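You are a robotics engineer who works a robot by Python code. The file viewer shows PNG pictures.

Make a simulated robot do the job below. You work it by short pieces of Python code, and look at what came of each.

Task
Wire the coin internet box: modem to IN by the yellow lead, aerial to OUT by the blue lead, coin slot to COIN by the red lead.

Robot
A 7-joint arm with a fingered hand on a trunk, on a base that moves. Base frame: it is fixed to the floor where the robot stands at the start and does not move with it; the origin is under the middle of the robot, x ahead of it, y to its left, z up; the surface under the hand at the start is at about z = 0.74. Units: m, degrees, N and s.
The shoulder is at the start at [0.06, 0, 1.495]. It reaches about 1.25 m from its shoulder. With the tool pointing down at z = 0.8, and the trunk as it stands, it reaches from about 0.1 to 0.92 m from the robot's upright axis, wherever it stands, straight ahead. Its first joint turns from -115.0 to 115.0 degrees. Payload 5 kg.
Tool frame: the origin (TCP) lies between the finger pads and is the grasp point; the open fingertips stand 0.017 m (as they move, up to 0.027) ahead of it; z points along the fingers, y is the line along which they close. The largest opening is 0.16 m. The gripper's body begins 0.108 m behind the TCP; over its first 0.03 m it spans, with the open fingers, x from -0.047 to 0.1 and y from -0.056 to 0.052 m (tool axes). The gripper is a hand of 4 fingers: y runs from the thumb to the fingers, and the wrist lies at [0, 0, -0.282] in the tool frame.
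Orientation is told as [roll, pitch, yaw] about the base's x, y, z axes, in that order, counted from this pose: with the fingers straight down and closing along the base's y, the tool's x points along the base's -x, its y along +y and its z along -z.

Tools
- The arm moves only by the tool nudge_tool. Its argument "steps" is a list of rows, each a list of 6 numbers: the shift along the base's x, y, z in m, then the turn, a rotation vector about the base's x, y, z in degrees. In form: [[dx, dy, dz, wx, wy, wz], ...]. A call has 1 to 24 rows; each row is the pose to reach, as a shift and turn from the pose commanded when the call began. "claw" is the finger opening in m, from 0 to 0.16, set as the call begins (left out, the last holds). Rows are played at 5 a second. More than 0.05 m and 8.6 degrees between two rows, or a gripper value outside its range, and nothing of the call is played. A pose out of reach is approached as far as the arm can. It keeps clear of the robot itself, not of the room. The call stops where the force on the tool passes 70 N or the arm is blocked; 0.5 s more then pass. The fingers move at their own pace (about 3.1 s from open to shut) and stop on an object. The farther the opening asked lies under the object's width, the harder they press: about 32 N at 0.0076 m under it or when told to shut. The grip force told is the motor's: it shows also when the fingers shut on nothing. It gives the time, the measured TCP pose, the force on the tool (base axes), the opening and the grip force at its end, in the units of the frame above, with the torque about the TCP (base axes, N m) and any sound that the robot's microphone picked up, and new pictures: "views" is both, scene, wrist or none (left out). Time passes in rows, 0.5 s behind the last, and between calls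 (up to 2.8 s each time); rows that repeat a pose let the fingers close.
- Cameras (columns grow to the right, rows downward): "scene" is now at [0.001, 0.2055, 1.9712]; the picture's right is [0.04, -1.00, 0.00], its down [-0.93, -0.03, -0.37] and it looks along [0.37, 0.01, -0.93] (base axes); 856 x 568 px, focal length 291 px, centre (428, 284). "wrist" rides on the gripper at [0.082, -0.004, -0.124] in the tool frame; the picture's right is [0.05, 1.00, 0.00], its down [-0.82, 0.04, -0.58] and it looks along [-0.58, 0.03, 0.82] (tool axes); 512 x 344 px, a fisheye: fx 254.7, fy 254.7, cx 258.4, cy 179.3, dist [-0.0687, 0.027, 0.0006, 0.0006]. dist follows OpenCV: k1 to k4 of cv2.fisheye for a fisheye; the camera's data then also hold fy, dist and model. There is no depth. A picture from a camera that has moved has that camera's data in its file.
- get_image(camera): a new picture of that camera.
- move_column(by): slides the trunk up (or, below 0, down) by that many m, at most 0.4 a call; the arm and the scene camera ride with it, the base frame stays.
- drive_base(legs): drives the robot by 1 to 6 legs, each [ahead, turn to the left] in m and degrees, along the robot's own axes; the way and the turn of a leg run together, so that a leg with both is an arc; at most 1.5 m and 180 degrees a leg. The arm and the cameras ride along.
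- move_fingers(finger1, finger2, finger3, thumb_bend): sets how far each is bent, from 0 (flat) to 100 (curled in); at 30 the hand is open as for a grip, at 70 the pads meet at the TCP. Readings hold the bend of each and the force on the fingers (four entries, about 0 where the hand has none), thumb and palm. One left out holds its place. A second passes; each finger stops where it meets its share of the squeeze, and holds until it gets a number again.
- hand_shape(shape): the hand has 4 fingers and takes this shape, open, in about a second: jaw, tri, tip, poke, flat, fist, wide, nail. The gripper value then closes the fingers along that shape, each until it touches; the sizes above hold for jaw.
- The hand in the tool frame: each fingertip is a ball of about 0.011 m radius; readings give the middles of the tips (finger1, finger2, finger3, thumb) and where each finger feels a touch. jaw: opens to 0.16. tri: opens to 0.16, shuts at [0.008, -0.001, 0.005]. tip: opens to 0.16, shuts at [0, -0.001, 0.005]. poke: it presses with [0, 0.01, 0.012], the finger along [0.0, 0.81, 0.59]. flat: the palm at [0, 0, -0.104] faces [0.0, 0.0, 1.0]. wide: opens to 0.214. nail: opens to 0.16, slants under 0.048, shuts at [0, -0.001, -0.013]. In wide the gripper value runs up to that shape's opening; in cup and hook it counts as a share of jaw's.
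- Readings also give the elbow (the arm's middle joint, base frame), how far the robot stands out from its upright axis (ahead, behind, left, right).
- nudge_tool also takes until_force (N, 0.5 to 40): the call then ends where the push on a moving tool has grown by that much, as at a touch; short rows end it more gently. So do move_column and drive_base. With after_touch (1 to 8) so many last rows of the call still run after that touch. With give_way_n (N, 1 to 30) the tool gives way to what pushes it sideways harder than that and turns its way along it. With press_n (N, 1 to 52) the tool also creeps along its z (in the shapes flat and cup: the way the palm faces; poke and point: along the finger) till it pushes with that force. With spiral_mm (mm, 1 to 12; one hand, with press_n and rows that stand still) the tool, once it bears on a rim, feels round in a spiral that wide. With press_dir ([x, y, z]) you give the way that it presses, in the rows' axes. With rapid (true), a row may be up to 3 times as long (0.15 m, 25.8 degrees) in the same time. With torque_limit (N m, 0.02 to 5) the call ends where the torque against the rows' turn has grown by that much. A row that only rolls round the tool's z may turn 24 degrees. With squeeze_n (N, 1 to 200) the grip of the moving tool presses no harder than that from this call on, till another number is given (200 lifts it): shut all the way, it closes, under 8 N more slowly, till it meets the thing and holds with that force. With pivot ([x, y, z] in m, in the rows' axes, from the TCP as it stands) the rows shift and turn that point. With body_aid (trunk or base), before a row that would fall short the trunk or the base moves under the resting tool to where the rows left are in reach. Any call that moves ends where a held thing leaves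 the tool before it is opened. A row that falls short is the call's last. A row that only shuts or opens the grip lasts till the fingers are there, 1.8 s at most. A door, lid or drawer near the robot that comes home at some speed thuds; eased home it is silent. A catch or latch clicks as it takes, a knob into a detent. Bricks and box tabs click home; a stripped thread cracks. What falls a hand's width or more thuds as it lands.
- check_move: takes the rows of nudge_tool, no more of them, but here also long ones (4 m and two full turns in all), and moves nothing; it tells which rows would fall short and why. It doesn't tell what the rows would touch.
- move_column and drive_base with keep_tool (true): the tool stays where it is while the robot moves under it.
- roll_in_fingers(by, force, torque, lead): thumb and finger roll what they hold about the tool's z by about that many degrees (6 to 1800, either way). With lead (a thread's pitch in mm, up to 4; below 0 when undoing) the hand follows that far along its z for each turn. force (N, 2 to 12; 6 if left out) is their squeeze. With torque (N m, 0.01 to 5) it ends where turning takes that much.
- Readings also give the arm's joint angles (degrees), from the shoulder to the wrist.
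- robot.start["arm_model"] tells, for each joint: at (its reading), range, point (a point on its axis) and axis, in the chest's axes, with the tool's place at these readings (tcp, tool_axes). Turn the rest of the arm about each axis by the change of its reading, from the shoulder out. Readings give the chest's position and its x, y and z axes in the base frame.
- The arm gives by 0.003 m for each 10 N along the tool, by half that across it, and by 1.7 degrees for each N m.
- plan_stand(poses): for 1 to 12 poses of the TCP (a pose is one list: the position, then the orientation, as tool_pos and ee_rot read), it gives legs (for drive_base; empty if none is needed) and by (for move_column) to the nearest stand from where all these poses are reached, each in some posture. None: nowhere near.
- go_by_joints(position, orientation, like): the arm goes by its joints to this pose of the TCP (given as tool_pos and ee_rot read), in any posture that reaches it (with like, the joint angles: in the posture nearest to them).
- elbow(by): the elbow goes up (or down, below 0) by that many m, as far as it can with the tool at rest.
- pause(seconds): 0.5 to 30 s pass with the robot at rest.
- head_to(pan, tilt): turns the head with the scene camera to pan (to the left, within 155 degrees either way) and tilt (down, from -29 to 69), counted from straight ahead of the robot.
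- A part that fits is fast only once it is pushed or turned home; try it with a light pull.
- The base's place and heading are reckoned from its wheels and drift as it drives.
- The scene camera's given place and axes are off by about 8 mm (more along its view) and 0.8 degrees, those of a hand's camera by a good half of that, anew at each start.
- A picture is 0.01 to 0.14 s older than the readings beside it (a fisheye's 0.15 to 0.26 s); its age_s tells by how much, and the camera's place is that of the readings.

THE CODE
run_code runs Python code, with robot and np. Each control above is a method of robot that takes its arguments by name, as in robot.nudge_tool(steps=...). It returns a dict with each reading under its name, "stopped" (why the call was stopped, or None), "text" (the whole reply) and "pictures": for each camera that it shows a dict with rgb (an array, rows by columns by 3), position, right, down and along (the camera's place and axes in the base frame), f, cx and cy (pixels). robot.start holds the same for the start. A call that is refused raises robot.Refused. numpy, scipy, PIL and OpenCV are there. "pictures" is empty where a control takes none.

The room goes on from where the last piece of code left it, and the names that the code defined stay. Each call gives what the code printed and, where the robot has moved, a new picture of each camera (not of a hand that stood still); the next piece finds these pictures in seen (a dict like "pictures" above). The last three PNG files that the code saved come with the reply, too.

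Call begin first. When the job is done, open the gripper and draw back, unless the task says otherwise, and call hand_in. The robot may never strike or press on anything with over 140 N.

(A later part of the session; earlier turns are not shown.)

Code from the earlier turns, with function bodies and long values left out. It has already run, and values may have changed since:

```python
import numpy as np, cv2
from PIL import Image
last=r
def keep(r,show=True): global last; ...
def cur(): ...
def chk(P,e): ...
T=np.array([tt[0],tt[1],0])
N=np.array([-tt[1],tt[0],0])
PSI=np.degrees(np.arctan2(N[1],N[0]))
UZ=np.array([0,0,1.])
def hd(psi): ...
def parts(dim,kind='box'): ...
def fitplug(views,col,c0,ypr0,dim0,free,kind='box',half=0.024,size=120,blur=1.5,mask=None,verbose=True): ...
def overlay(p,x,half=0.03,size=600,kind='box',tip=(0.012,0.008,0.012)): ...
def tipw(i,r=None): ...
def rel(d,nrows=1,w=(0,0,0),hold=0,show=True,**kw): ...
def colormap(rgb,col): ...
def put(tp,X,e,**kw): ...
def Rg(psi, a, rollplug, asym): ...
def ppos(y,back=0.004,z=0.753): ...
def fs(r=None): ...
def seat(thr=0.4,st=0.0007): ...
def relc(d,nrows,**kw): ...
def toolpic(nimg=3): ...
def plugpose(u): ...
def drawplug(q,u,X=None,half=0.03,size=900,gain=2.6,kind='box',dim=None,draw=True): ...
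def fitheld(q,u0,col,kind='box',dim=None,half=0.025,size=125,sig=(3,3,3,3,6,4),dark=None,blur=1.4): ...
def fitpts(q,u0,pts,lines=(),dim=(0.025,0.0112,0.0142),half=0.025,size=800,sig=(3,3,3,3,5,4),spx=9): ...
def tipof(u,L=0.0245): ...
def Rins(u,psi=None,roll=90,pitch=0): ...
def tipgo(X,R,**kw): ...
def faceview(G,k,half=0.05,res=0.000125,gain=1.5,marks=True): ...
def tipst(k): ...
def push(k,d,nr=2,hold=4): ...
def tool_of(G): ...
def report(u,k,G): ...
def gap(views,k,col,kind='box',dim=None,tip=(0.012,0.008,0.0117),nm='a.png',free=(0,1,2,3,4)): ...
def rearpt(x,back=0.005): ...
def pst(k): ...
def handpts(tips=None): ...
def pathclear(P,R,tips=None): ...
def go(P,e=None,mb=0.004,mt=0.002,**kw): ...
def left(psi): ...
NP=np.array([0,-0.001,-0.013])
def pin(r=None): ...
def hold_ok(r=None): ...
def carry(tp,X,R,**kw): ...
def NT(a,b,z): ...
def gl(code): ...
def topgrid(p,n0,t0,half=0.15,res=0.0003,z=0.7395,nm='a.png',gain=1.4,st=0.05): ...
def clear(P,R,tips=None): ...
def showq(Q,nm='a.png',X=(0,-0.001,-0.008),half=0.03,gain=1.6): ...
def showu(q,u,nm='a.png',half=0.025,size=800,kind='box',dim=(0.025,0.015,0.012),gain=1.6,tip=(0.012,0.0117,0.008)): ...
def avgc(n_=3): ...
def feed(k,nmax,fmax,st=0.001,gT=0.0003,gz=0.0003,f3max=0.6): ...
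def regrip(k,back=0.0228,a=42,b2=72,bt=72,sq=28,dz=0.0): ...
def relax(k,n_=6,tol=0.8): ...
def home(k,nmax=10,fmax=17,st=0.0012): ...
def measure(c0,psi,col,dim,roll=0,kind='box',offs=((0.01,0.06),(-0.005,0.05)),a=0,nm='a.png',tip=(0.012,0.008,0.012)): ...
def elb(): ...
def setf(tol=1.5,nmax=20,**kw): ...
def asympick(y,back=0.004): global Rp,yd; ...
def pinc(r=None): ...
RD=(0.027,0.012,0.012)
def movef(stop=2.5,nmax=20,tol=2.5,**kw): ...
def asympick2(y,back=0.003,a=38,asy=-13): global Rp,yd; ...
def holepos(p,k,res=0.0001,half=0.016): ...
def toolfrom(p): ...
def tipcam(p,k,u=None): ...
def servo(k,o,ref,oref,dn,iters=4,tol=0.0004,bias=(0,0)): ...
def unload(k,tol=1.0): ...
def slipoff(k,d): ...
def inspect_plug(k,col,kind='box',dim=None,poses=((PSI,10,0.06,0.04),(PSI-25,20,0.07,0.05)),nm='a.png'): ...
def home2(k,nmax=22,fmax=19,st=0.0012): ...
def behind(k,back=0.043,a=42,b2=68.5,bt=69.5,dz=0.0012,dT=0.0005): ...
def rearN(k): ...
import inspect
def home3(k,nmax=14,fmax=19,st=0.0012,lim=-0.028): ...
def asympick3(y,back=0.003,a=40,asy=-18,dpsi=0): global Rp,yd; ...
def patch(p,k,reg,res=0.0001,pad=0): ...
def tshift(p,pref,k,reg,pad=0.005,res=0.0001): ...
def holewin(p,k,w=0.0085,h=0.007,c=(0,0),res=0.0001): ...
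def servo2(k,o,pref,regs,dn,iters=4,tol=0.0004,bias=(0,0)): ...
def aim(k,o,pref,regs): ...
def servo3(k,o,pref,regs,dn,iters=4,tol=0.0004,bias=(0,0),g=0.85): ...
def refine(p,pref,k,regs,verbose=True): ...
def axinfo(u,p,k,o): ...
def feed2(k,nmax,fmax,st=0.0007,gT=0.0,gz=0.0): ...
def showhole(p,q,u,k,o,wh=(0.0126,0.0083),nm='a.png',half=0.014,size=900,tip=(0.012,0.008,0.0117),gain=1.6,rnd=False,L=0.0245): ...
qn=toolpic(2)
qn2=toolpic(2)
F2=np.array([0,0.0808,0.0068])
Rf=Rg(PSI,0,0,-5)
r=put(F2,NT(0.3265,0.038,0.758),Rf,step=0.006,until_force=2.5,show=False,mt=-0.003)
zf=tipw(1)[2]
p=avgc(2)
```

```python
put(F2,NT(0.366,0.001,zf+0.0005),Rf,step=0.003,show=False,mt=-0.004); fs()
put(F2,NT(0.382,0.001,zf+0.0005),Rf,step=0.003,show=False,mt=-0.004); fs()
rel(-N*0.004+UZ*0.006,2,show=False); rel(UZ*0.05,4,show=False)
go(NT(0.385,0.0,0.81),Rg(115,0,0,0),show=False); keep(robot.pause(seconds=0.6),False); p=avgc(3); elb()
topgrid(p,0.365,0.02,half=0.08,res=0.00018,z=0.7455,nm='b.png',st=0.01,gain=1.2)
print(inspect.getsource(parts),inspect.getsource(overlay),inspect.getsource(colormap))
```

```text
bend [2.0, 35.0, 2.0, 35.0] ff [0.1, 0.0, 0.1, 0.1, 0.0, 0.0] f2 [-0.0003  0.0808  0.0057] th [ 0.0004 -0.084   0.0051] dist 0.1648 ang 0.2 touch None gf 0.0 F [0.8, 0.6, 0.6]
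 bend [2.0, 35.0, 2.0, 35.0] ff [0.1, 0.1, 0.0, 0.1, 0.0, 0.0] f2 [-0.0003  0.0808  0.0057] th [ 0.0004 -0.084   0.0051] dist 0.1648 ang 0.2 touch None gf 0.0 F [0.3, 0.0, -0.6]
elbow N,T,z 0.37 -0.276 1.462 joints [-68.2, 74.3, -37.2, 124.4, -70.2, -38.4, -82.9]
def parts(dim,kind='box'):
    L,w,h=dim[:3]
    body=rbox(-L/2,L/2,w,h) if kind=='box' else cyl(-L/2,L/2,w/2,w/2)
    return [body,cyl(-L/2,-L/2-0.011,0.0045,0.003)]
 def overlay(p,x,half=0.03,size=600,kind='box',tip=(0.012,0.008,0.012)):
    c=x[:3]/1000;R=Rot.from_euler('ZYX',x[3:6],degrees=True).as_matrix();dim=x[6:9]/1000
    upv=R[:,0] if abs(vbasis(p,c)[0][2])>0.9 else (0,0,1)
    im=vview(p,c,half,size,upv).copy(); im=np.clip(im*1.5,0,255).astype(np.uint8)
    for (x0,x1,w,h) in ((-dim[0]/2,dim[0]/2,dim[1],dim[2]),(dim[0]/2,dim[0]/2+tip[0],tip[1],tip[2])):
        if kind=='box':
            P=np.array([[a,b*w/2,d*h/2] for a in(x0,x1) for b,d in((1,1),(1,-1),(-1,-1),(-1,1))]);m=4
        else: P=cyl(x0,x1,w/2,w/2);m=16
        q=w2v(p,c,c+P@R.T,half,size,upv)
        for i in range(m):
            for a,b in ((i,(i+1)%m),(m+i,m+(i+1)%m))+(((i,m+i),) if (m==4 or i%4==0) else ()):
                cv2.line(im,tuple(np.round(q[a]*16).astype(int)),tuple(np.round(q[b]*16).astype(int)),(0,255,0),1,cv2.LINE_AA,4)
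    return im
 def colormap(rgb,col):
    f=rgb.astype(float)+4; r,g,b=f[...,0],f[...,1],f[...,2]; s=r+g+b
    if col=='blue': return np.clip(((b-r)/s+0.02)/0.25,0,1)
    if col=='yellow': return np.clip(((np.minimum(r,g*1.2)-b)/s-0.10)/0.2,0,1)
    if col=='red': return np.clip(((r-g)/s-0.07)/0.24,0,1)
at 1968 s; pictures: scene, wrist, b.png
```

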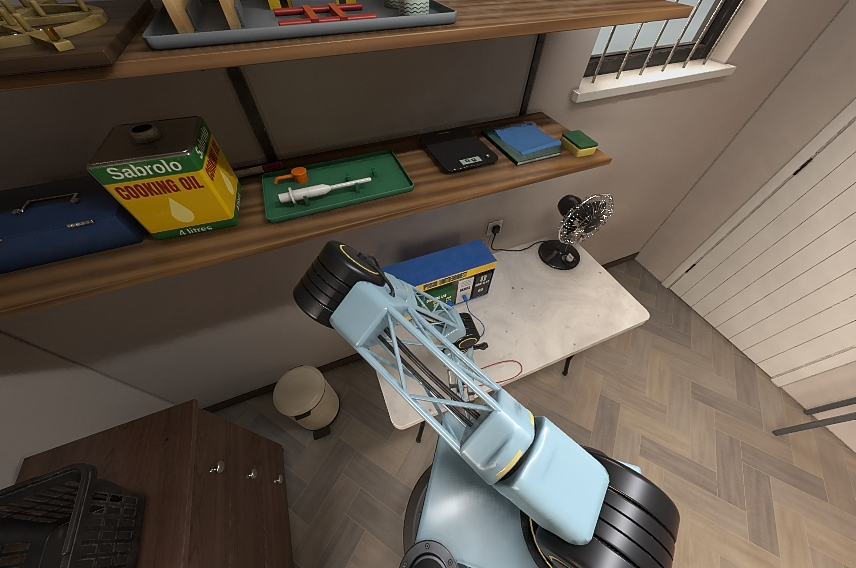

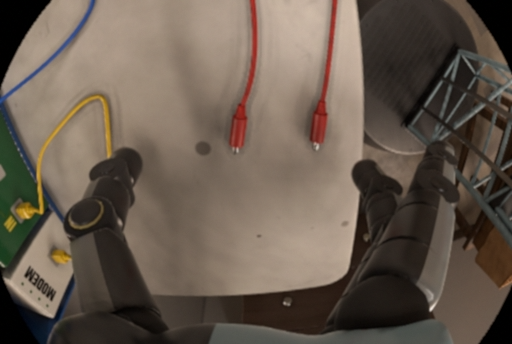

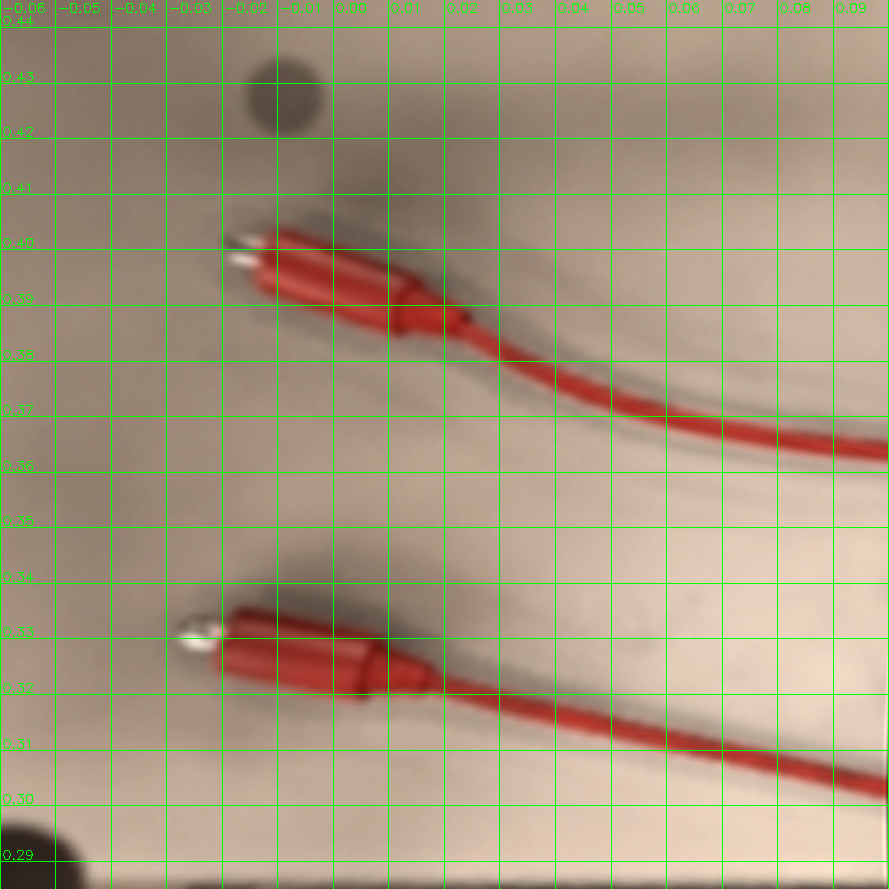

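```python
y,V=measure(NT(0.394,0.001,0.7465),111,'red',RD,kind='cyl',tip=(0.009,0.0055,0.0055),offs=((0.01,0.05),(0.03,0.045),(-0.01,0.04)))
y2=fitplug(V,'red',y[:3]/1000,[y[3],0,0],RD,[0,1,2,3,6,7],kind='cyl')
Image.fromarray(np.hstack([overlay(p,y2,size=600,kind='cyl',tip=(0.009,0.0055,0.0055)) for p in V])).save('a.png')
print(y[:3]@N,y[:3]@T)
Rp=Rg(y[3],0,0,0); X=ppos(y,0.003,z=0.752)
put(NP,X+UZ*0.04,Rp,show=False,claw=0.023); rel([0,0,0],hold=8,show=False); fs()
r=put(NP,X+UZ*0.005,Rp,step=0.006,until_force=2.5,show=False,mt=-0.02); print(r['stopped']); fs()
seat()
q1=toolpic(2); showq([q1],X=NP,half=0.04,nm='b.png')
```

```text
fit c [312.4681 238.8287 746.5   ] ypr [109.0061   0.       0.    ] dim [27. 12. 12.] rms 0.15898173539574767
fit c [310.8936 243.4516 735.9475] ypr [108.7108   0.       0.    ] dim [26.7041 12.988  12.    ] rms 0.11327399892779695
393.28410481599286 1.7588592906276719
 bend [3.0, 70.0, 2.0, 54.0] ff [0.1, 0.0, 0.0, 0.0, 0.1, 0.0] f2 [-0.0006  0.021  -0.012 ] th [-0.0001 -0.026  -0.0139] dist 0.047 ang 2.3 touch None gf 0.1 F [-1.0, 0.3, -0.5]
None
 bend [3.0, 70.0, 2.0, 55.0] ff [0.0, 0.0, 0.0, 0.1, 0.0, 0.1] f2 [-0.0002  0.0221 -0.0117] th [ 0.0004 -0.024  -0.0138] dist 0.0462 ang 2.6 touch None gf 0.0 F [-0.5, 0.4, 0.4]
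 bend [3.0, 70.0, 2.0, 55.0] ff [0.0, 0.1, 0.0, 0.1, 1.0, 0.0] f2 [-0.0002  0.0221 -0.0117] th [ 0.0004 -0.024  -0.0138] dist 0.0462 ang 2.6 touch [None, None, None, [0.0, -0.024, -0.0013]] gf 0.0 F [0.6, 0.1, 0.3]
  balls [array([0.2916, 0.2295, 0.7504]), array([0.3353, 0.244 , 0.7525])]
at 1981 s; pictures: scene, wrist, a.png, b.png
```

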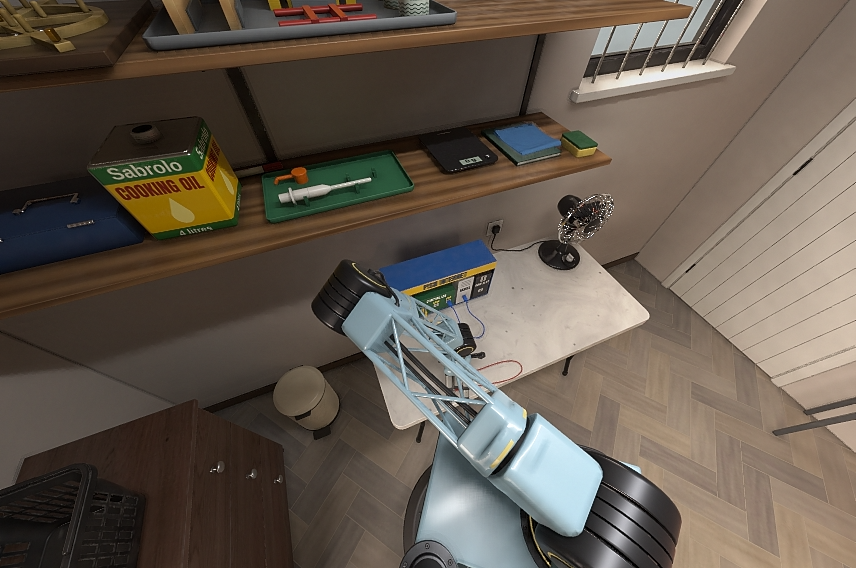

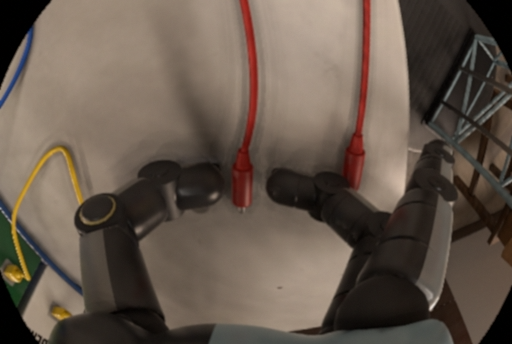

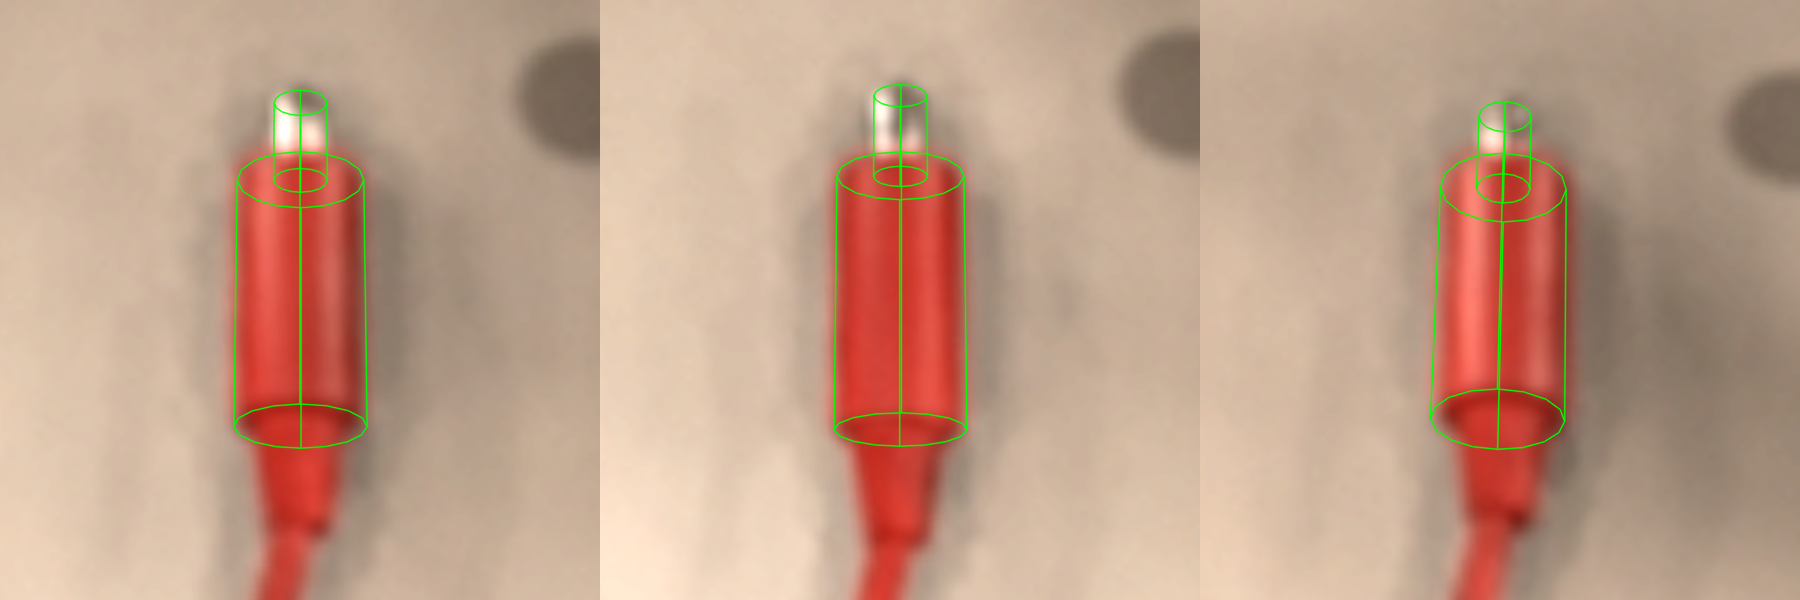

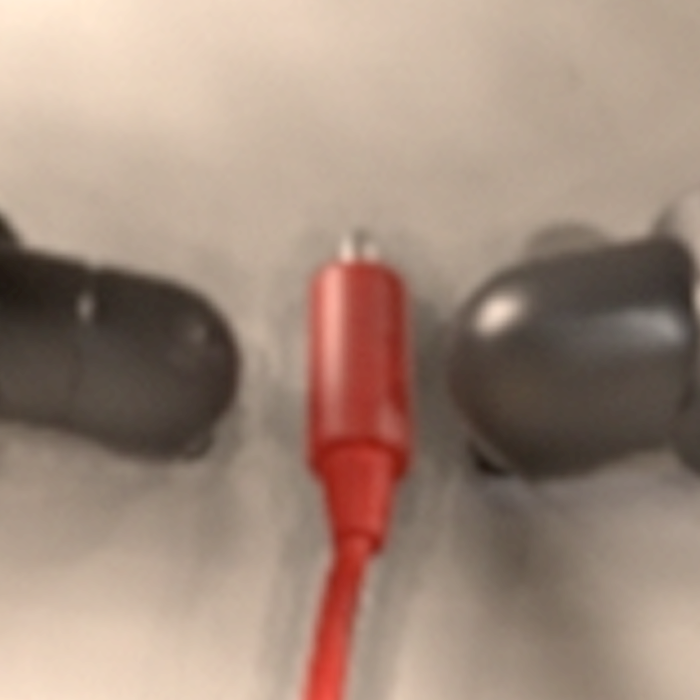

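```python
rel([0,0,0],hold=5,show=False,press_n=3); fs(); print([tipw(i) for i in (1,3)])
rel([0,0,0],hold=10,show=False,claw=0.0,squeeze_n=5,press_n=3); fs(); print([tipw(i) for i in (1,3)],last['fingertips'])
q2=toolpic(2)
relc(UZ*0.004,3,show=False,mt=-0.02); relc(UZ*0.012,3,show=False,mt=-0.02); keep(robot.pause(seconds=1.5),False); fs(); print(last['fingertips'])
q3=toolpic(3); showq([q1,q2,q3],X=NP,half=0.035)
```

```text
bend [3.0, 70.0, 2.0, 55.0] ff [0.0, 2.0, 0.0, 0.0, 1.9, 0.0] f2 [-0.0002  0.0221 -0.0117] th [ 0.0004 -0.024  -0.0138] dist 0.0462 ang 2.6 touch [None, [0.0009, 0.0169, -0.0013], None, [0.0001, -0.024, -0.0012]] gf 0.1 F [-0.6, -0.5, 4.2]
[array([0.2915, 0.2299, 0.7505]), array([0.3352, 0.2445, 0.7526])]
 bend [12.0, 74.0, 9.0, 58.0] ff [3.3, 3.6, 3.3, 0.0, 3.6, 0.0] f2 [ 0.0006  0.0122 -0.0123] th [-0.0004 -0.0169 -0.014 ] dist 0.0292 ang 3.3 touch [[0.028, 0.103, 0.001], [0.0001, 0.0041, -0.0086], [-0.0303, 0.1155, 0.0015], [0.0, -0.0069, -0.0093]] gf 4.6 F [-4.7, -1.2, 3.7]
[array([0.2985, 0.2303, 0.7519]), array([0.3257, 0.2407, 0.7531])] [[0.0306, 0.1099, -0.0024], [0.0006, 0.0122, -0.0123], [-0.0295, 0.1148, -0.008], [-0.0004, -0.0169, -0.014]]
 bend [13.0, 74.0, 10.0, 58.0] ff [2.4, 3.5, 1.5, 0.0, 3.6, 0.1] f2 [ 0.0006  0.0122 -0.0123] th [-0.0004 -0.0169 -0.014 ] dist 0.0292 ang 3.3 touch [[0.0277, 0.1028, 0.0035], [0.0005, 0.0039, -0.0091], [-0.0303, 0.1132, 0.0041], [0.0, -0.0065, -0.0099]] gf 5.0 F [-3.6, -0.9, 2.1]
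 bend [16.0, 74.0, 12.0, 58.0] ff [0.0, 3.5, 0.0, 0.0, 3.6, 0.0] f2 [ 0.0006  0.0122 -0.0123] th [-0.0004 -0.0169 -0.014 ] dist 0.0292 ang 3.3 touch [None, [0.0002, 0.0038, -0.0089], None, [-0.0003, -0.0072, -0.0105]] gf 5.1 F [-0.2, 0.8, 0.1]
 bend [16.0, 74.0, 12.0, 58.0] ff [0.1, 3.4, 0.0, 0.0, 3.6, 0.0] f2 [ 0.0006  0.0122 -0.0123] th [-0.0004 -0.0169 -0.014 ] dist 0.0292 ang 3.3 touch [None, [0.0001, 0.0044, -0.0092], None, [0.0001, -0.007, -0.0108]] gf 4.8 F [-0.6, 0.2, 0.6]
[[0.0291, 0.1059, 0.0001], [0.0006, 0.0122, -0.0123], [-0.03, 0.1104, -0.0041], [-0.0004, -0.0169, -0.014]]
at 1988 s; pictures: scene, wrist, a.png
```

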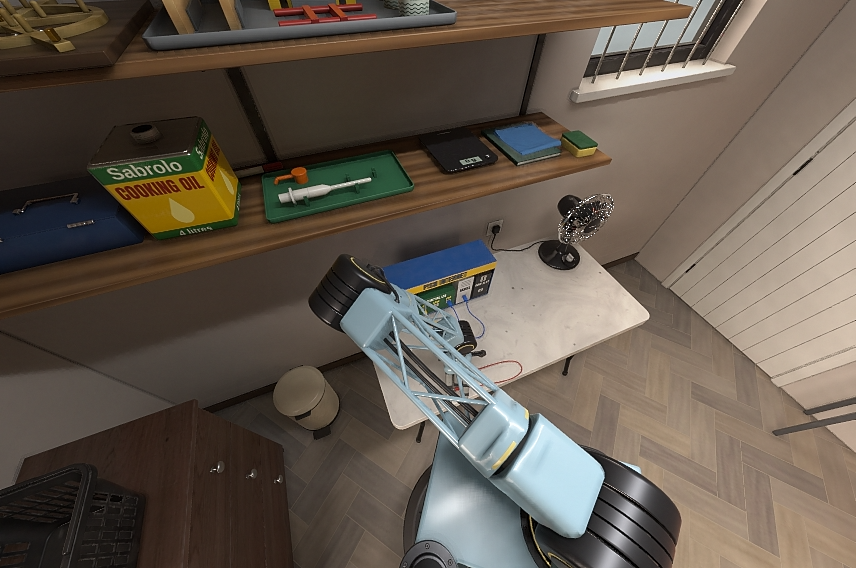

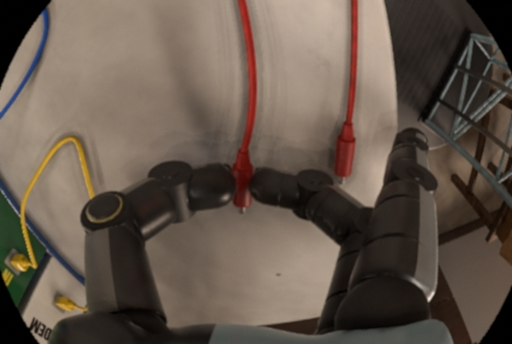

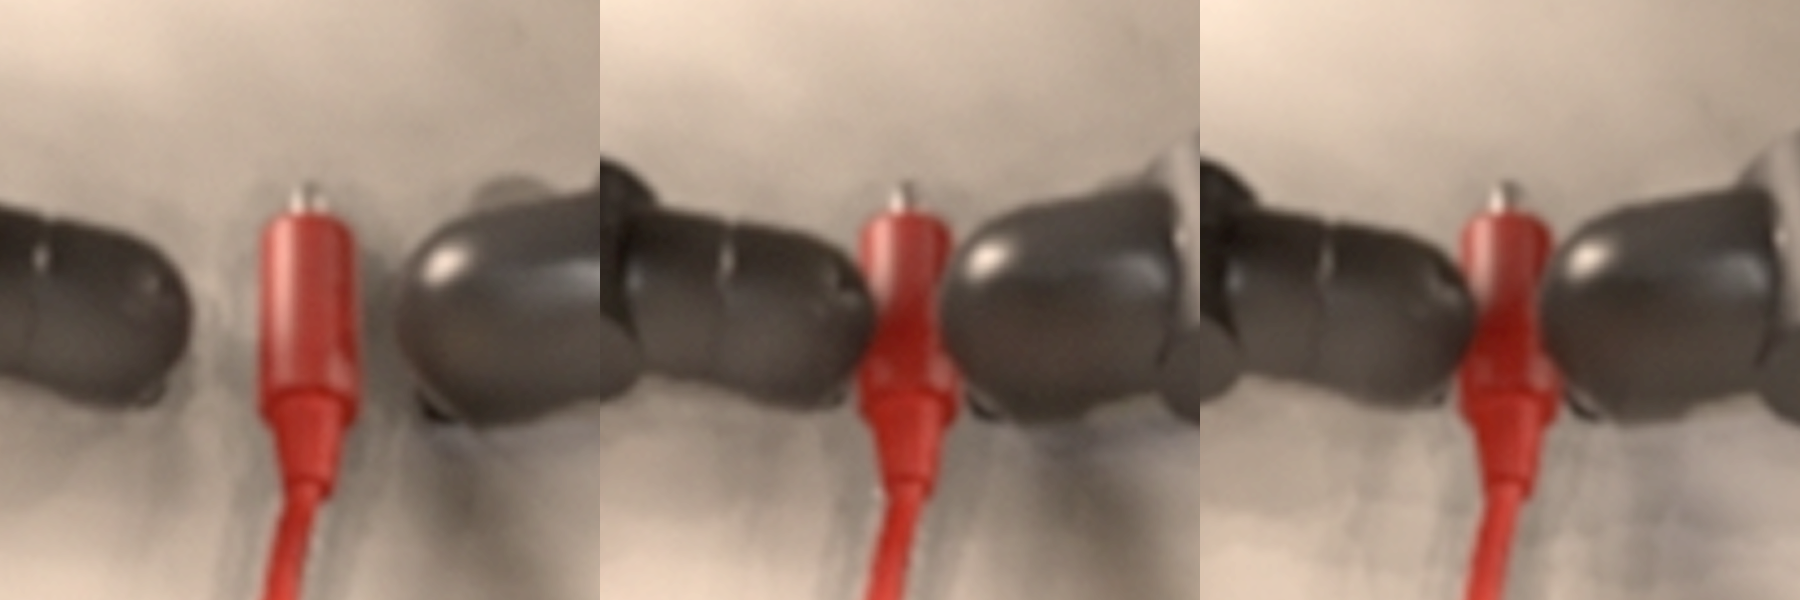

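```python
def nailpts():
    S=[((0,0.012,-0.012),0.011,'f2'),((0,-0.017,-0.014),0.0125,'th'),((0,0.058,-0.05),0.013,'pip2'),((0,-0.062,-0.06),0.017,'thk')]
    for x in(-0.005,0.005): S+=[((x,0.038,-0.016),0.0115,'dip2'),((x*1.2,-0.046,-0.02),0.013,'thd')]
    for x,nm in((0.03,'1'),(-0.03,'3')): S+=[((x,0.108,-0.001),0.0115,'f'+nm),((x,0.10,-0.028),0.013,'dip'+nm),((x,0.085,-0.057),0.013,'pip'+nm),((x,0.063,-0.08),0.015,'prox'+nm),((x,0.042,-0.10),0.018,'base'+nm)]
    for x in(-0.03,0.03):
        for y_ in(-0.038,0.035):
            for z in(-0.125,-0.17): S.append(((x,y_,z),0.019,'body'))
    S+=[((0.088,0,-0.13),0.025,'cam'),((0.06,0,-0.13),0.025,'cam'),((0,0,-0.22),0.045,'wrist'),((0,0,-0.282),0.07,'wrist')]
    return S
def tclear(P,R,S=None,top=4):
    S=S or nailpts(); X=np.array([s[0] for s in S])@R.T+P; r=np.array([s[1] for s in S]); L=np.stack([X@N,X@T,X[:,2]],1)
    q=np.maximum(np.array([0.277,-0.280,0.68])-L,L-np.array([1,1,0.7400])); d=np.linalg.norm(np.maximum(q,0),axis=1)+np.minimum(q.max(1),0)-r
    return [(S[i][2],round(float(d[i])*1000,1)) for i in np.argsort(d)[:top]]
for ps,n_ in((75,0.31),(80,0.31),(85,0.31),(80,0.30)):
    print(ps,n_)
    for a in(0,15,30,45,60,70,78):
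        R=Rg(ps,a,0,0); print('  ',a,tclear(NT(n_,-0.14,0.756)-R@NP,R))
R=Rg(80,70,0,0); chk(NT(0.305,-0.14,0.756)-R@NP,R)
```

```text
75 0.31
   0 [('f3', -1.4), ('f2', 4.0), ('th', 4.5), ('dip2', 7.5)]
   15 [('f3', 2.9), ('f2', 4.0), ('th', 4.5), ('dip2', 6.1)]
   30 [('f2', 4.1), ('th', 4.4), ('dip2', 4.6), ('thd', 6.1)]
   45 [('dip2', 3.1), ('thd', 3.7), ('th', 4.2), ('f2', 4.3)]
   60 [('thd', 1.3), ('dip2', 1.7), ('th', 4.0), ('f2', 4.5)]
   70 [('thd', -0.2), ('dip2', 0.8), ('th', 3.8), ('f2', 4.7)]
   78 [('thd', -1.4), ('dip2', 0.2), ('th', 3.7), ('f2', 4.8)]
80 0.31
   0 [('f2', 4.0), ('th', 4.5), ('f3', 7.2), ('dip2', 7.5)]
   15 [('f2', 4.0), ('th', 4.5), ('dip2', 6.1), ('thd', 8.2)]
   30 [('f2', 4.1), ('th', 4.4), ('dip2', 4.6), ('thd', 6.1)]
   45 [('dip2', 3.1), ('thd', 3.7), ('th', 4.2), ('f2', 4.3)]
   60 [('thd', 1.3), ('dip2', 1.7), ('th', 4.0), ('f2', 4.5)]
   70 [('thd', -0.2), ('dip2', 0.8), ('th', 3.8), ('f2', 4.7)]
   78 [('thd', -1.4), ('dip2', 0.2), ('th', 3.7), ('f2', 4.8)]
85 0.31
   0 [('f2', 4.0), ('th', 4.5), ('dip2', 7.5), ('dip2', 7.5)]
   15 [('f2', 4.0), ('th', 4.5), ('dip2', 6.1), ('thd', 8.2)]
   30 [('f2', 4.1), ('th', 4.4), ('dip2', 4.6), ('thd', 6.1)]
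   45 [('dip2', 3.1), ('thd', 3.7), ('th', 4.2), ('f2', 4.3)]
   60 [('thd', 1.3), ('dip2', 1.7), ('th', 4.0), ('f2', 4.5)]
   70 [('thd', -0.2), ('dip2', 0.8), ('th', 3.8), ('f2', 4.7)]
   78 [('thd', -1.4), ('dip2', 0.2), ('body', 1.8), ('th', 3.7)]
80 0.3
   0 [('f2', 4.0), ('th', 4.5), ('dip2', 7.5), ('dip2', 8.7)]
   15 [('f2', 4.0), ('th', 4.5), ('dip2', 7.6), ('thd', 8.2)]
   30 [('f2', 4.1), ('th', 4.4), ('thd', 6.1), ('dip2', 6.3)]
   45 [('thd', 3.7), ('th', 4.2), ('f2', 4.3), ('dip2', 4.9)]
   60 [('thd', 1.3), ('dip2', 3.4), ('th', 4.0), ('f2', 4.5)]
   70 [('thd', -0.2), ('dip2', 2.5), ('th', 3.8), ('f2', 4.7)]
   78 [('thd', -1.4), ('dip2', 1.8), ('th', 3.7), ('f2', 4.8)]
every row is in reach
fingertips at the last pose, as now bent (base frame): [[0.051, 0.317, 0.723], [0.144, 0.3, 0.755], [0.049, 0.335, 0.781], [0.172, 0.293, 0.756]]
at 1988 s; pictures: scene, wrist
```

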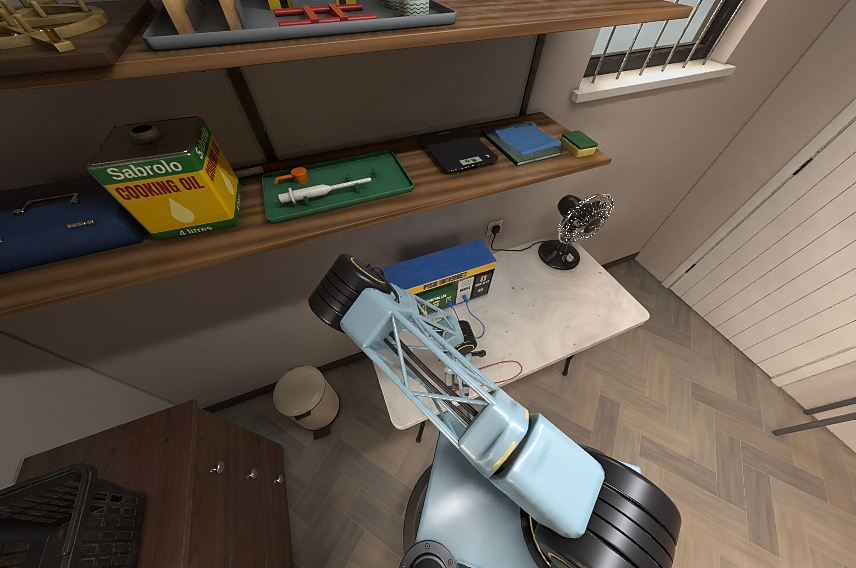

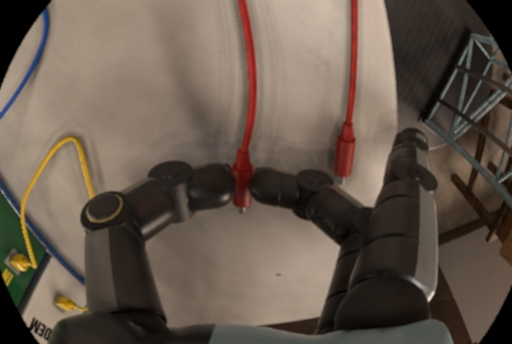

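```python
relc(UZ*0.015,3,show=False,mt=-0.02)
XP=NT(0.308,-0.125,0.7555)
carry(NP,NT(0.37,-0.07,0.782),Rg(100,0,0,0),step=0.012,show=False,mt=-0.02); fs()
carry(NP,XP+UZ*0.02,Rg(83,0,0,0),step=0.012,show=False,mt=-0.02); fs()
r=put(NP,XP,Rg(83,0,-2,0),step=0.004,until_force=2,show=False,mt=-0.05); print(r['stopped']); fs()
Q=[toolpic(2)]
for a in(10,20,30,40):
    r=put(NP,XP,Rg(83,a,-2,0),astep=2.5,until_force=2.5,show=False,mt=-0.05); print(a,r['stopped']); fs()
    if r['stopped'] or not hold_ok(): break
    if a in(20,40): Q.append(toolpic(2))
elb(); showq(Q,X=NP,half=0.035)
```

```text
bend [16.0, 74.0, 12.0, 58.0] ff [0.0, 3.4, 0.0, 0.0, 3.6, 0.0] f2 [ 0.0006  0.0122 -0.0123] th [-0.0004 -0.0169 -0.014 ] dist 0.0292 ang 3.3 touch [None, [0.0, 0.0044, -0.009], None, [-0.0002, -0.0065, -0.0103]] gf 5.1 F [0.0, -0.1, -0.6]
 bend [16.0, 74.0, 12.0, 58.0] ff [0.0, 3.4, 0.1, 0.1, 3.5, 0.1] f2 [ 0.0006  0.0122 -0.0123] th [-0.0004 -0.0169 -0.014 ] dist 0.0292 ang 3.3 touch [None, [-0.0006, 0.0047, -0.0086], None, [0.0002, -0.0064, -0.0101]] gf 4.9 F [0.0, -0.2, -0.3]
 bend [16.0, 74.0, 12.0, 59.0] ff [0.1, 2.7, 0.0, 0.0, 2.6, 0.1] f2 [-0.0005  0.0109 -0.0122] th [-0.0004 -0.0169 -0.014 ] dist 0.0279 ang 3.7 touch [None, [-0.0062, 0.0039, -0.0013], None, [-0.0065, -0.0083, -0.0022]] gf 5.9 F [-0.4, -0.3, -0.2]
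stopped in row 5: the force on the tool changed by as much as was asked; the commanded pose now lies on the row's line, as far along as the tool got
 bend [16.0, 74.0, 12.0, 59.0] ff [0.0, 3.2, 0.0, 0.0, 3.0, 0.0] f2 [-0.0005  0.0109 -0.0122] th [-0.0004 -0.0169 -0.014 ] dist 0.0279 ang 3.7 touch [None, [-0.001, 0.0043, -0.0035], None, [-0.0027, -0.0079, -0.0025]] gf 4.7 F [-0.5, -0.1, 0.3]
10 None
 bend [16.0, 74.0, 12.0, 59.0] ff [0.1, 3.7, 0.0, 0.1, 3.4, 0.0] f2 [-0.0005  0.0109 -0.0122] th [-0.0004 -0.0169 -0.014 ] dist 0.0279 ang 3.7 touch [None, [0.0001, 0.0032, -0.003], None, [-0.0006, -0.0086, -0.003]] gf 4.4 F [-0.7, -0.9, 0.3]
20 None
 bend [16.0, 74.0, 12.0, 59.0] ff [0.0, 3.5, 0.1, 0.0, 3.4, 0.0] f2 [-0.0005  0.0109 -0.0122] th [-0.0004 -0.0169 -0.014 ] dist 0.0279 ang 3.7 touch [None, [-0.0007, 0.0035, -0.0031], None, [-0.0021, -0.0082, -0.0031]] gf 4.7 F [0.0, -0.2, 0.9]
30 None
 bend [13.0, 74.0, 12.0, 59.0] ff [0.1, 3.3, 0.1, 0.1, 3.9, 0.0] f2 [-0.0005  0.0109 -0.0122] th [-0.0004 -0.0169 -0.014 ] dist 0.0279 ang 3.7 touch [None, [-0.0014, 0.0035, -0.0039], None, [0.0014, -0.009, -0.0055]] gf 5.6 F [0.5, 0.0, 1.6]
40 stopped in row 3: the force on the tool changed by as much as was asked; the commanded pose now lies on the row's line, as far along as the tool got
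 bend [13.0, 74.0, 12.0, 59.0] ff [0.0, 3.9, 0.0, 0.0, 4.1, 0.0] f2 [-0.0005  0.0109 -0.0122] th [ 0.0002 -0.0157 -0.0142] dist 0.0267 ang 4.3 touch [None, [-0.0006, 0.0032, -0.0048], None, [0.0004, -0.0077, -0.0055]] gf 4.5 F [-0.3, 0.4, 2.0]
elbow N,T,z 0.352 -0.325 1.299 joints [-73.1, 91.4, -24.6, 134.0, -23.8, -82.5, -81.8]
at 2001 s; pictures: scene, wrist, a.png
```

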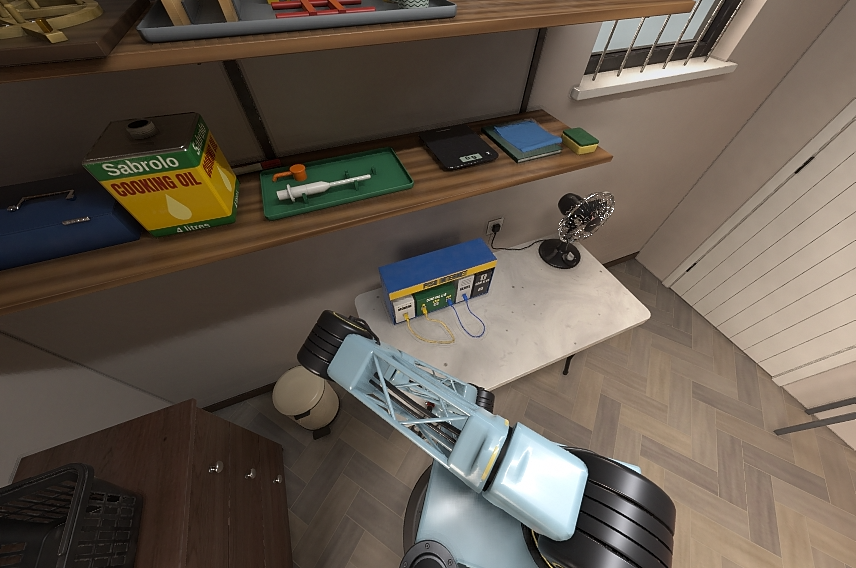

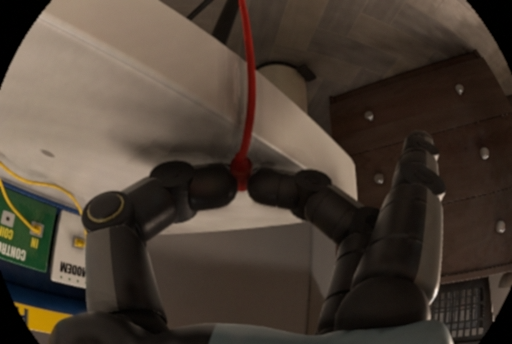

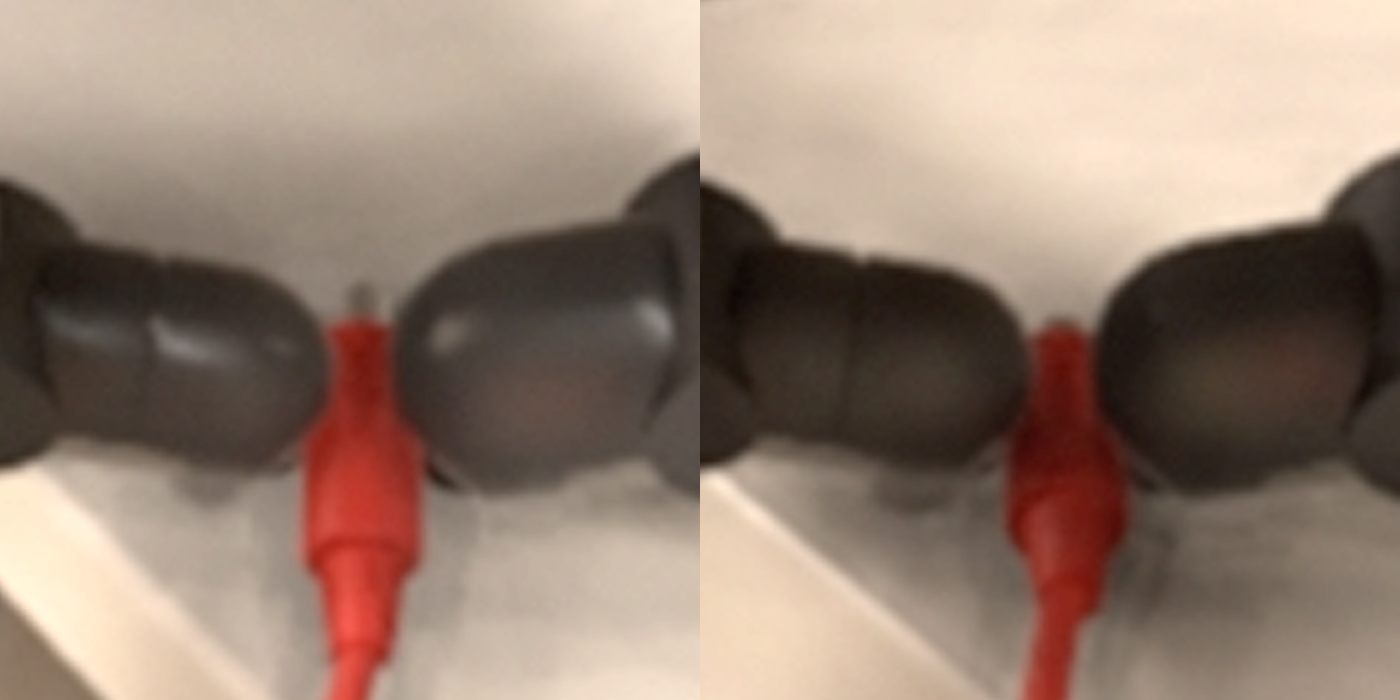

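```python
ps=robot.get_image(camera='scene'); pc=ps['pictures']['scene'] if 'pictures' in ps else ps
im=pc['rgb'][300:560,330:620]
Image.fromarray(np.clip(cv2.resize(im,None,fx=4,fy=4,interpolation=cv2.INTER_CUBIC)*1.3,0,255).astype(np.uint8)).save('a.png')
w=avgc(3); Image.fromarray(np.clip(cv2.resize(w['rgb'],None,fx=2.5,fy=2.5,interpolation=cv2.INTER_CUBIC)*1.5,0,255).astype(np.uint8)).save('b.png')
print(last['text'])
```

```text
t: 2000.7
tool_pos: [0.1681, 0.2947, 0.7446]
ee_rot: [-2.8, -33.0, 85.0]
contact_force: [-0.3, 0.4, 2.0]
moment: [-0.02, 0.02, -0.02]
grip_width: 0.0048
gripper_force: 4.5
shape: nail
bend: [13.0, 74.0, 12.0, 59.0]
finger forces: [0.0, 3.9, 0.0, 0.0, 4.1, 0.0]
fingertips: [[0.0305, 0.1101, -0.0028], [-0.0005, 0.0109, -0.0122], [-0.03, 0.1104, -0.0041], [0.0002, -0.0157, -0.0142]]
touch: [-, [-0.0006, 0.0032, -0.0048], -, [0.0004, -0.0077, -0.0055]]
joint angles: [-73.1, 91.4, -24.6, 134.0, -23.8, -82.5, -81.8]
elbow: [0.0805, 0.4723, 1.2994]
joints allow a turn about the tool's z of: [290.0, -30.0]
trunk travel left (down, up): [-0.708, 0.282]
robot x, y, heading: [-0.1352, 0.002, -0.2]
stands out: [0.389, 0.31, 0.563, 0.35]
chest position: [-0.1399, 0.0001, 1.3516]
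chest axes: [[1.0, -0.0015, -0.0004], [0.0015, 1.0, 0.0], [0.0004, 0.0, 1.0]]
head pan, tilt: [15.1, 52.0]
stopped in row 3: the force on the tool changed by as much as was asked; the commanded pose now lies on the row's line, as far along as the tool got
at 2005 s; pictures: a.png, b.png
```

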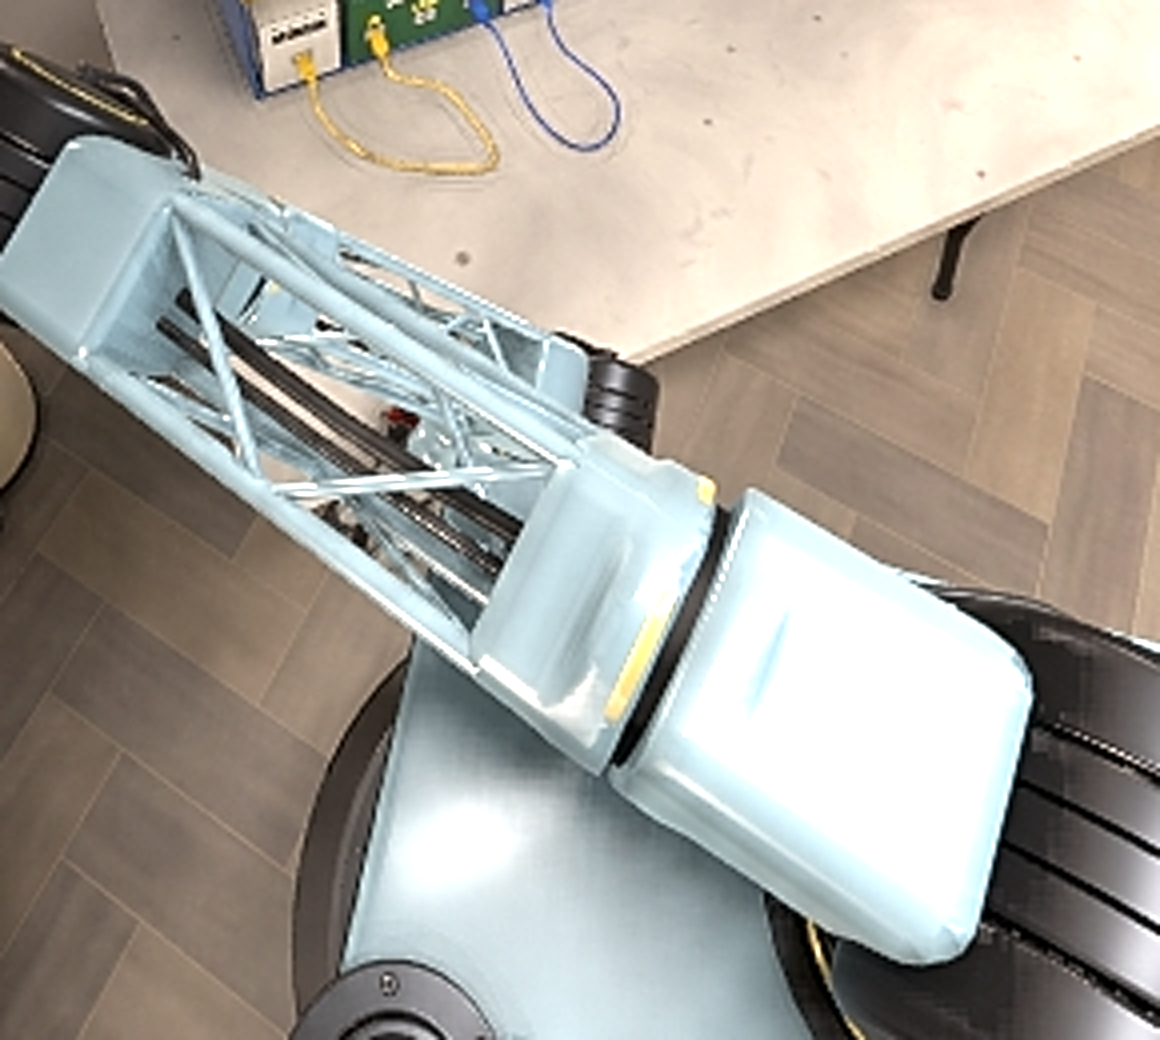

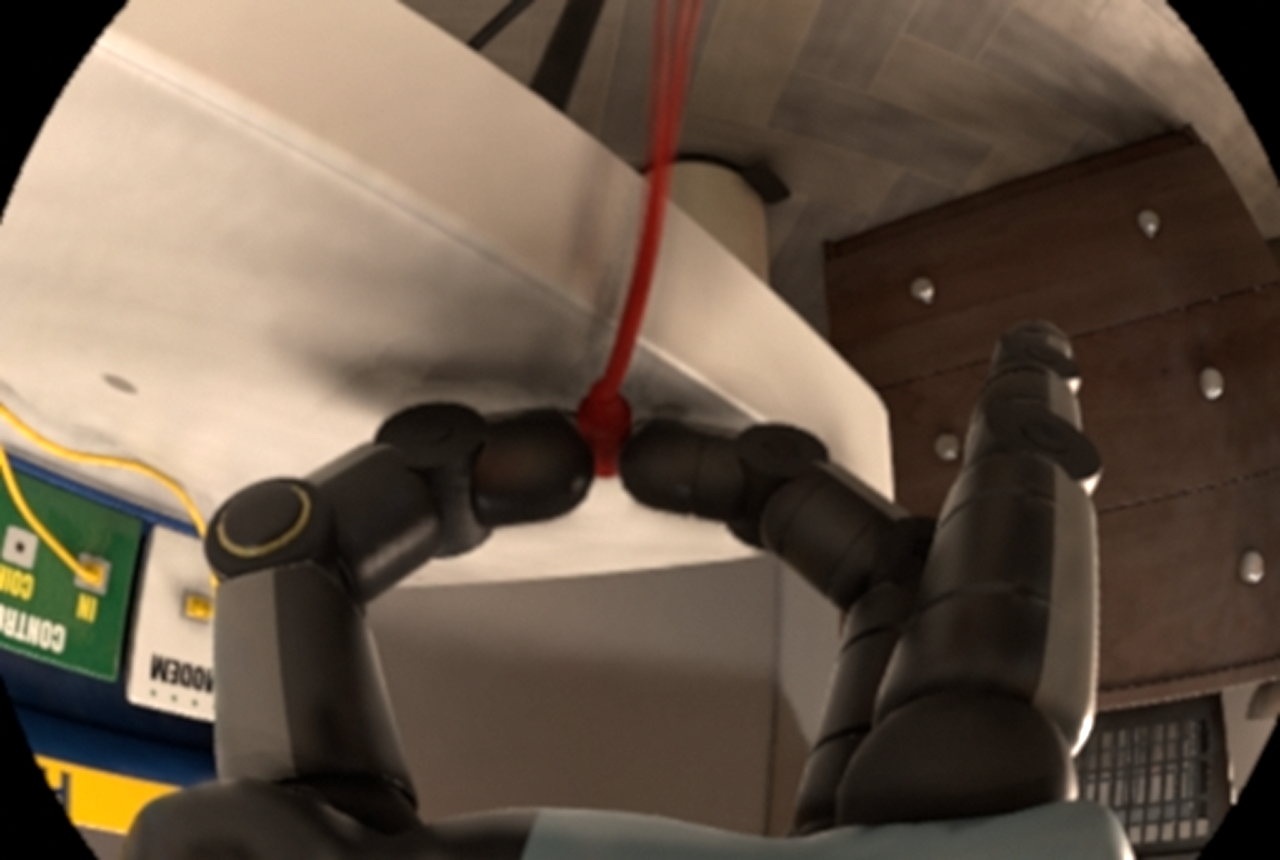

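```python
P_,R_=cur(); XP=P_+R_@NP; print(XP@N,XP@T,XP[2])
XP[2]=0.7555
for a in(24,16,8,0):
    r=put(NP,XP+N*0.002*(33-a)/8,Rg(85,a,-2 if a else 0,0),astep=2,show=False,mt=-0.05); fs()
    if r['stopped'] or not hold_ok(): print(r['stopped']); break
q1=toolpic(1)
for i in range(8):
    rel(-UZ*0.0009,1,hold=2,show=False); fs(); print('    z',[round(tipw(j)[2],4) for j in (1,3)],last['mean force'])
    if last['mean force'][2]>6 or last['finger forces'][2]>0.5 or last['finger forces'][0]>0.5: break
q2=toolpic(1); showq([q1,q2],X=NP,half=0.035)
```

```text
0.30856162931134906 -0.12519255842582142 0.7555306699003083
 bend [11.0, 74.0, 12.0, 59.0] ff [0.0, 4.0, 0.0, 0.0, 3.5, 0.1] f2 [-0.0005  0.0109 -0.0122] th [ 0.0002 -0.0157 -0.0142] dist 0.0267 ang 4.3 touch [None, [-0.0003, 0.004, -0.005], None, [-0.002, -0.0069, -0.0041]] gf 3.7 F [-0.5, -0.5, 2.1]
 bend [15.0, 74.0, 22.0, 59.0] ff [0.1, 4.7, 0.1, 0.0, 4.5, 0.1] f2 [-0.0005  0.0109 -0.0122] th [ 0.0002 -0.0157 -0.0142] dist 0.0267 ang 4.3 touch [None, [-0.0018, 0.0042, -0.0045], None, [-0.0033, -0.0077, -0.0042]] gf 5.4 F [-0.4, 0.4, 1.3]
 bend [22.0, 74.0, 22.0, 59.0] ff [0.0, 4.3, 0.0, 0.0, 3.7, 0.0] f2 [-0.0005  0.0109 -0.0122] th [ 0.0002 -0.0157 -0.0142] dist 0.0267 ang 4.3 touch [None, [-0.0009, 0.004, -0.0024], None, [-0.0052, -0.0079, -0.0031]] gf 4.9 F [-1.5, 0.0, 0.8]
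 bend [22.0, 74.0, 22.0, 59.0] ff [0.0, 6.0, 0.0, 0.1, 5.0, 0.0] f2 [-0.0005  0.0109 -0.0122] th [ 0.0002 -0.0157 -0.0142] dist 0.0267 ang 4.3 touch [None, [0.0024, 0.0034, -0.0055], None, [0.002, -0.008, -0.0048]] gf 5.3 F [-1.1, -0.7, 1.4]
 bend [22.0, 74.0, 22.0, 59.0] ff [0.0, 6.5, 0.0, 0.0, 5.9, 0.1] f2 [-0.0005  0.0109 -0.0122] th [ 0.0002 -0.0157 -0.0142] dist 0.0267 ang 4.3 touch [None, [0.0024, 0.0035, -0.0053], None, [0.0019, -0.0076, -0.0046]] gf 5.0 F [-0.8, -0.5, 2.3]
    z [np.float64(0.7532), np.float64(0.7552)] [-0.22, -0.65, 2.78]
 bend [22.0, 74.0, 22.0, 59.0] ff [0.0, 7.7, 0.0, 0.1, 7.1, 0.0] f2 [-0.0005  0.0109 -0.0122] th [ 0.0002 -0.0157 -0.0142] dist 0.0267 ang 4.3 touch [None, [0.002, 0.0025, -0.0061], None, [0.0009, -0.0079, -0.0052]] gf 4.9 F [-1.0, -0.5, 5.9]
    z [np.float64(0.7533), np.float64(0.7553)] [-0.64, -0.86, 5.74]
 bend [22.0, 74.0, 22.0, 59.0] ff [0.0, 8.0, 0.0, 0.0, 7.1, 0.1] f2 [-0.0005  0.0109 -0.0122] th [ 0.0002 -0.0157 -0.0142] dist 0.0267 ang 4.3 touch [None, [0.002, 0.0028, -0.0059], None, [0.002, -0.0082, -0.0048]] gf 4.9 F [-0.5, -0.8, 5.8]
    z [np.float64(0.7532), np.float64(0.7552)] [-1.17, -0.97, 6.9]
at 2016 s; pictures: scene, wrist, a.png
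```

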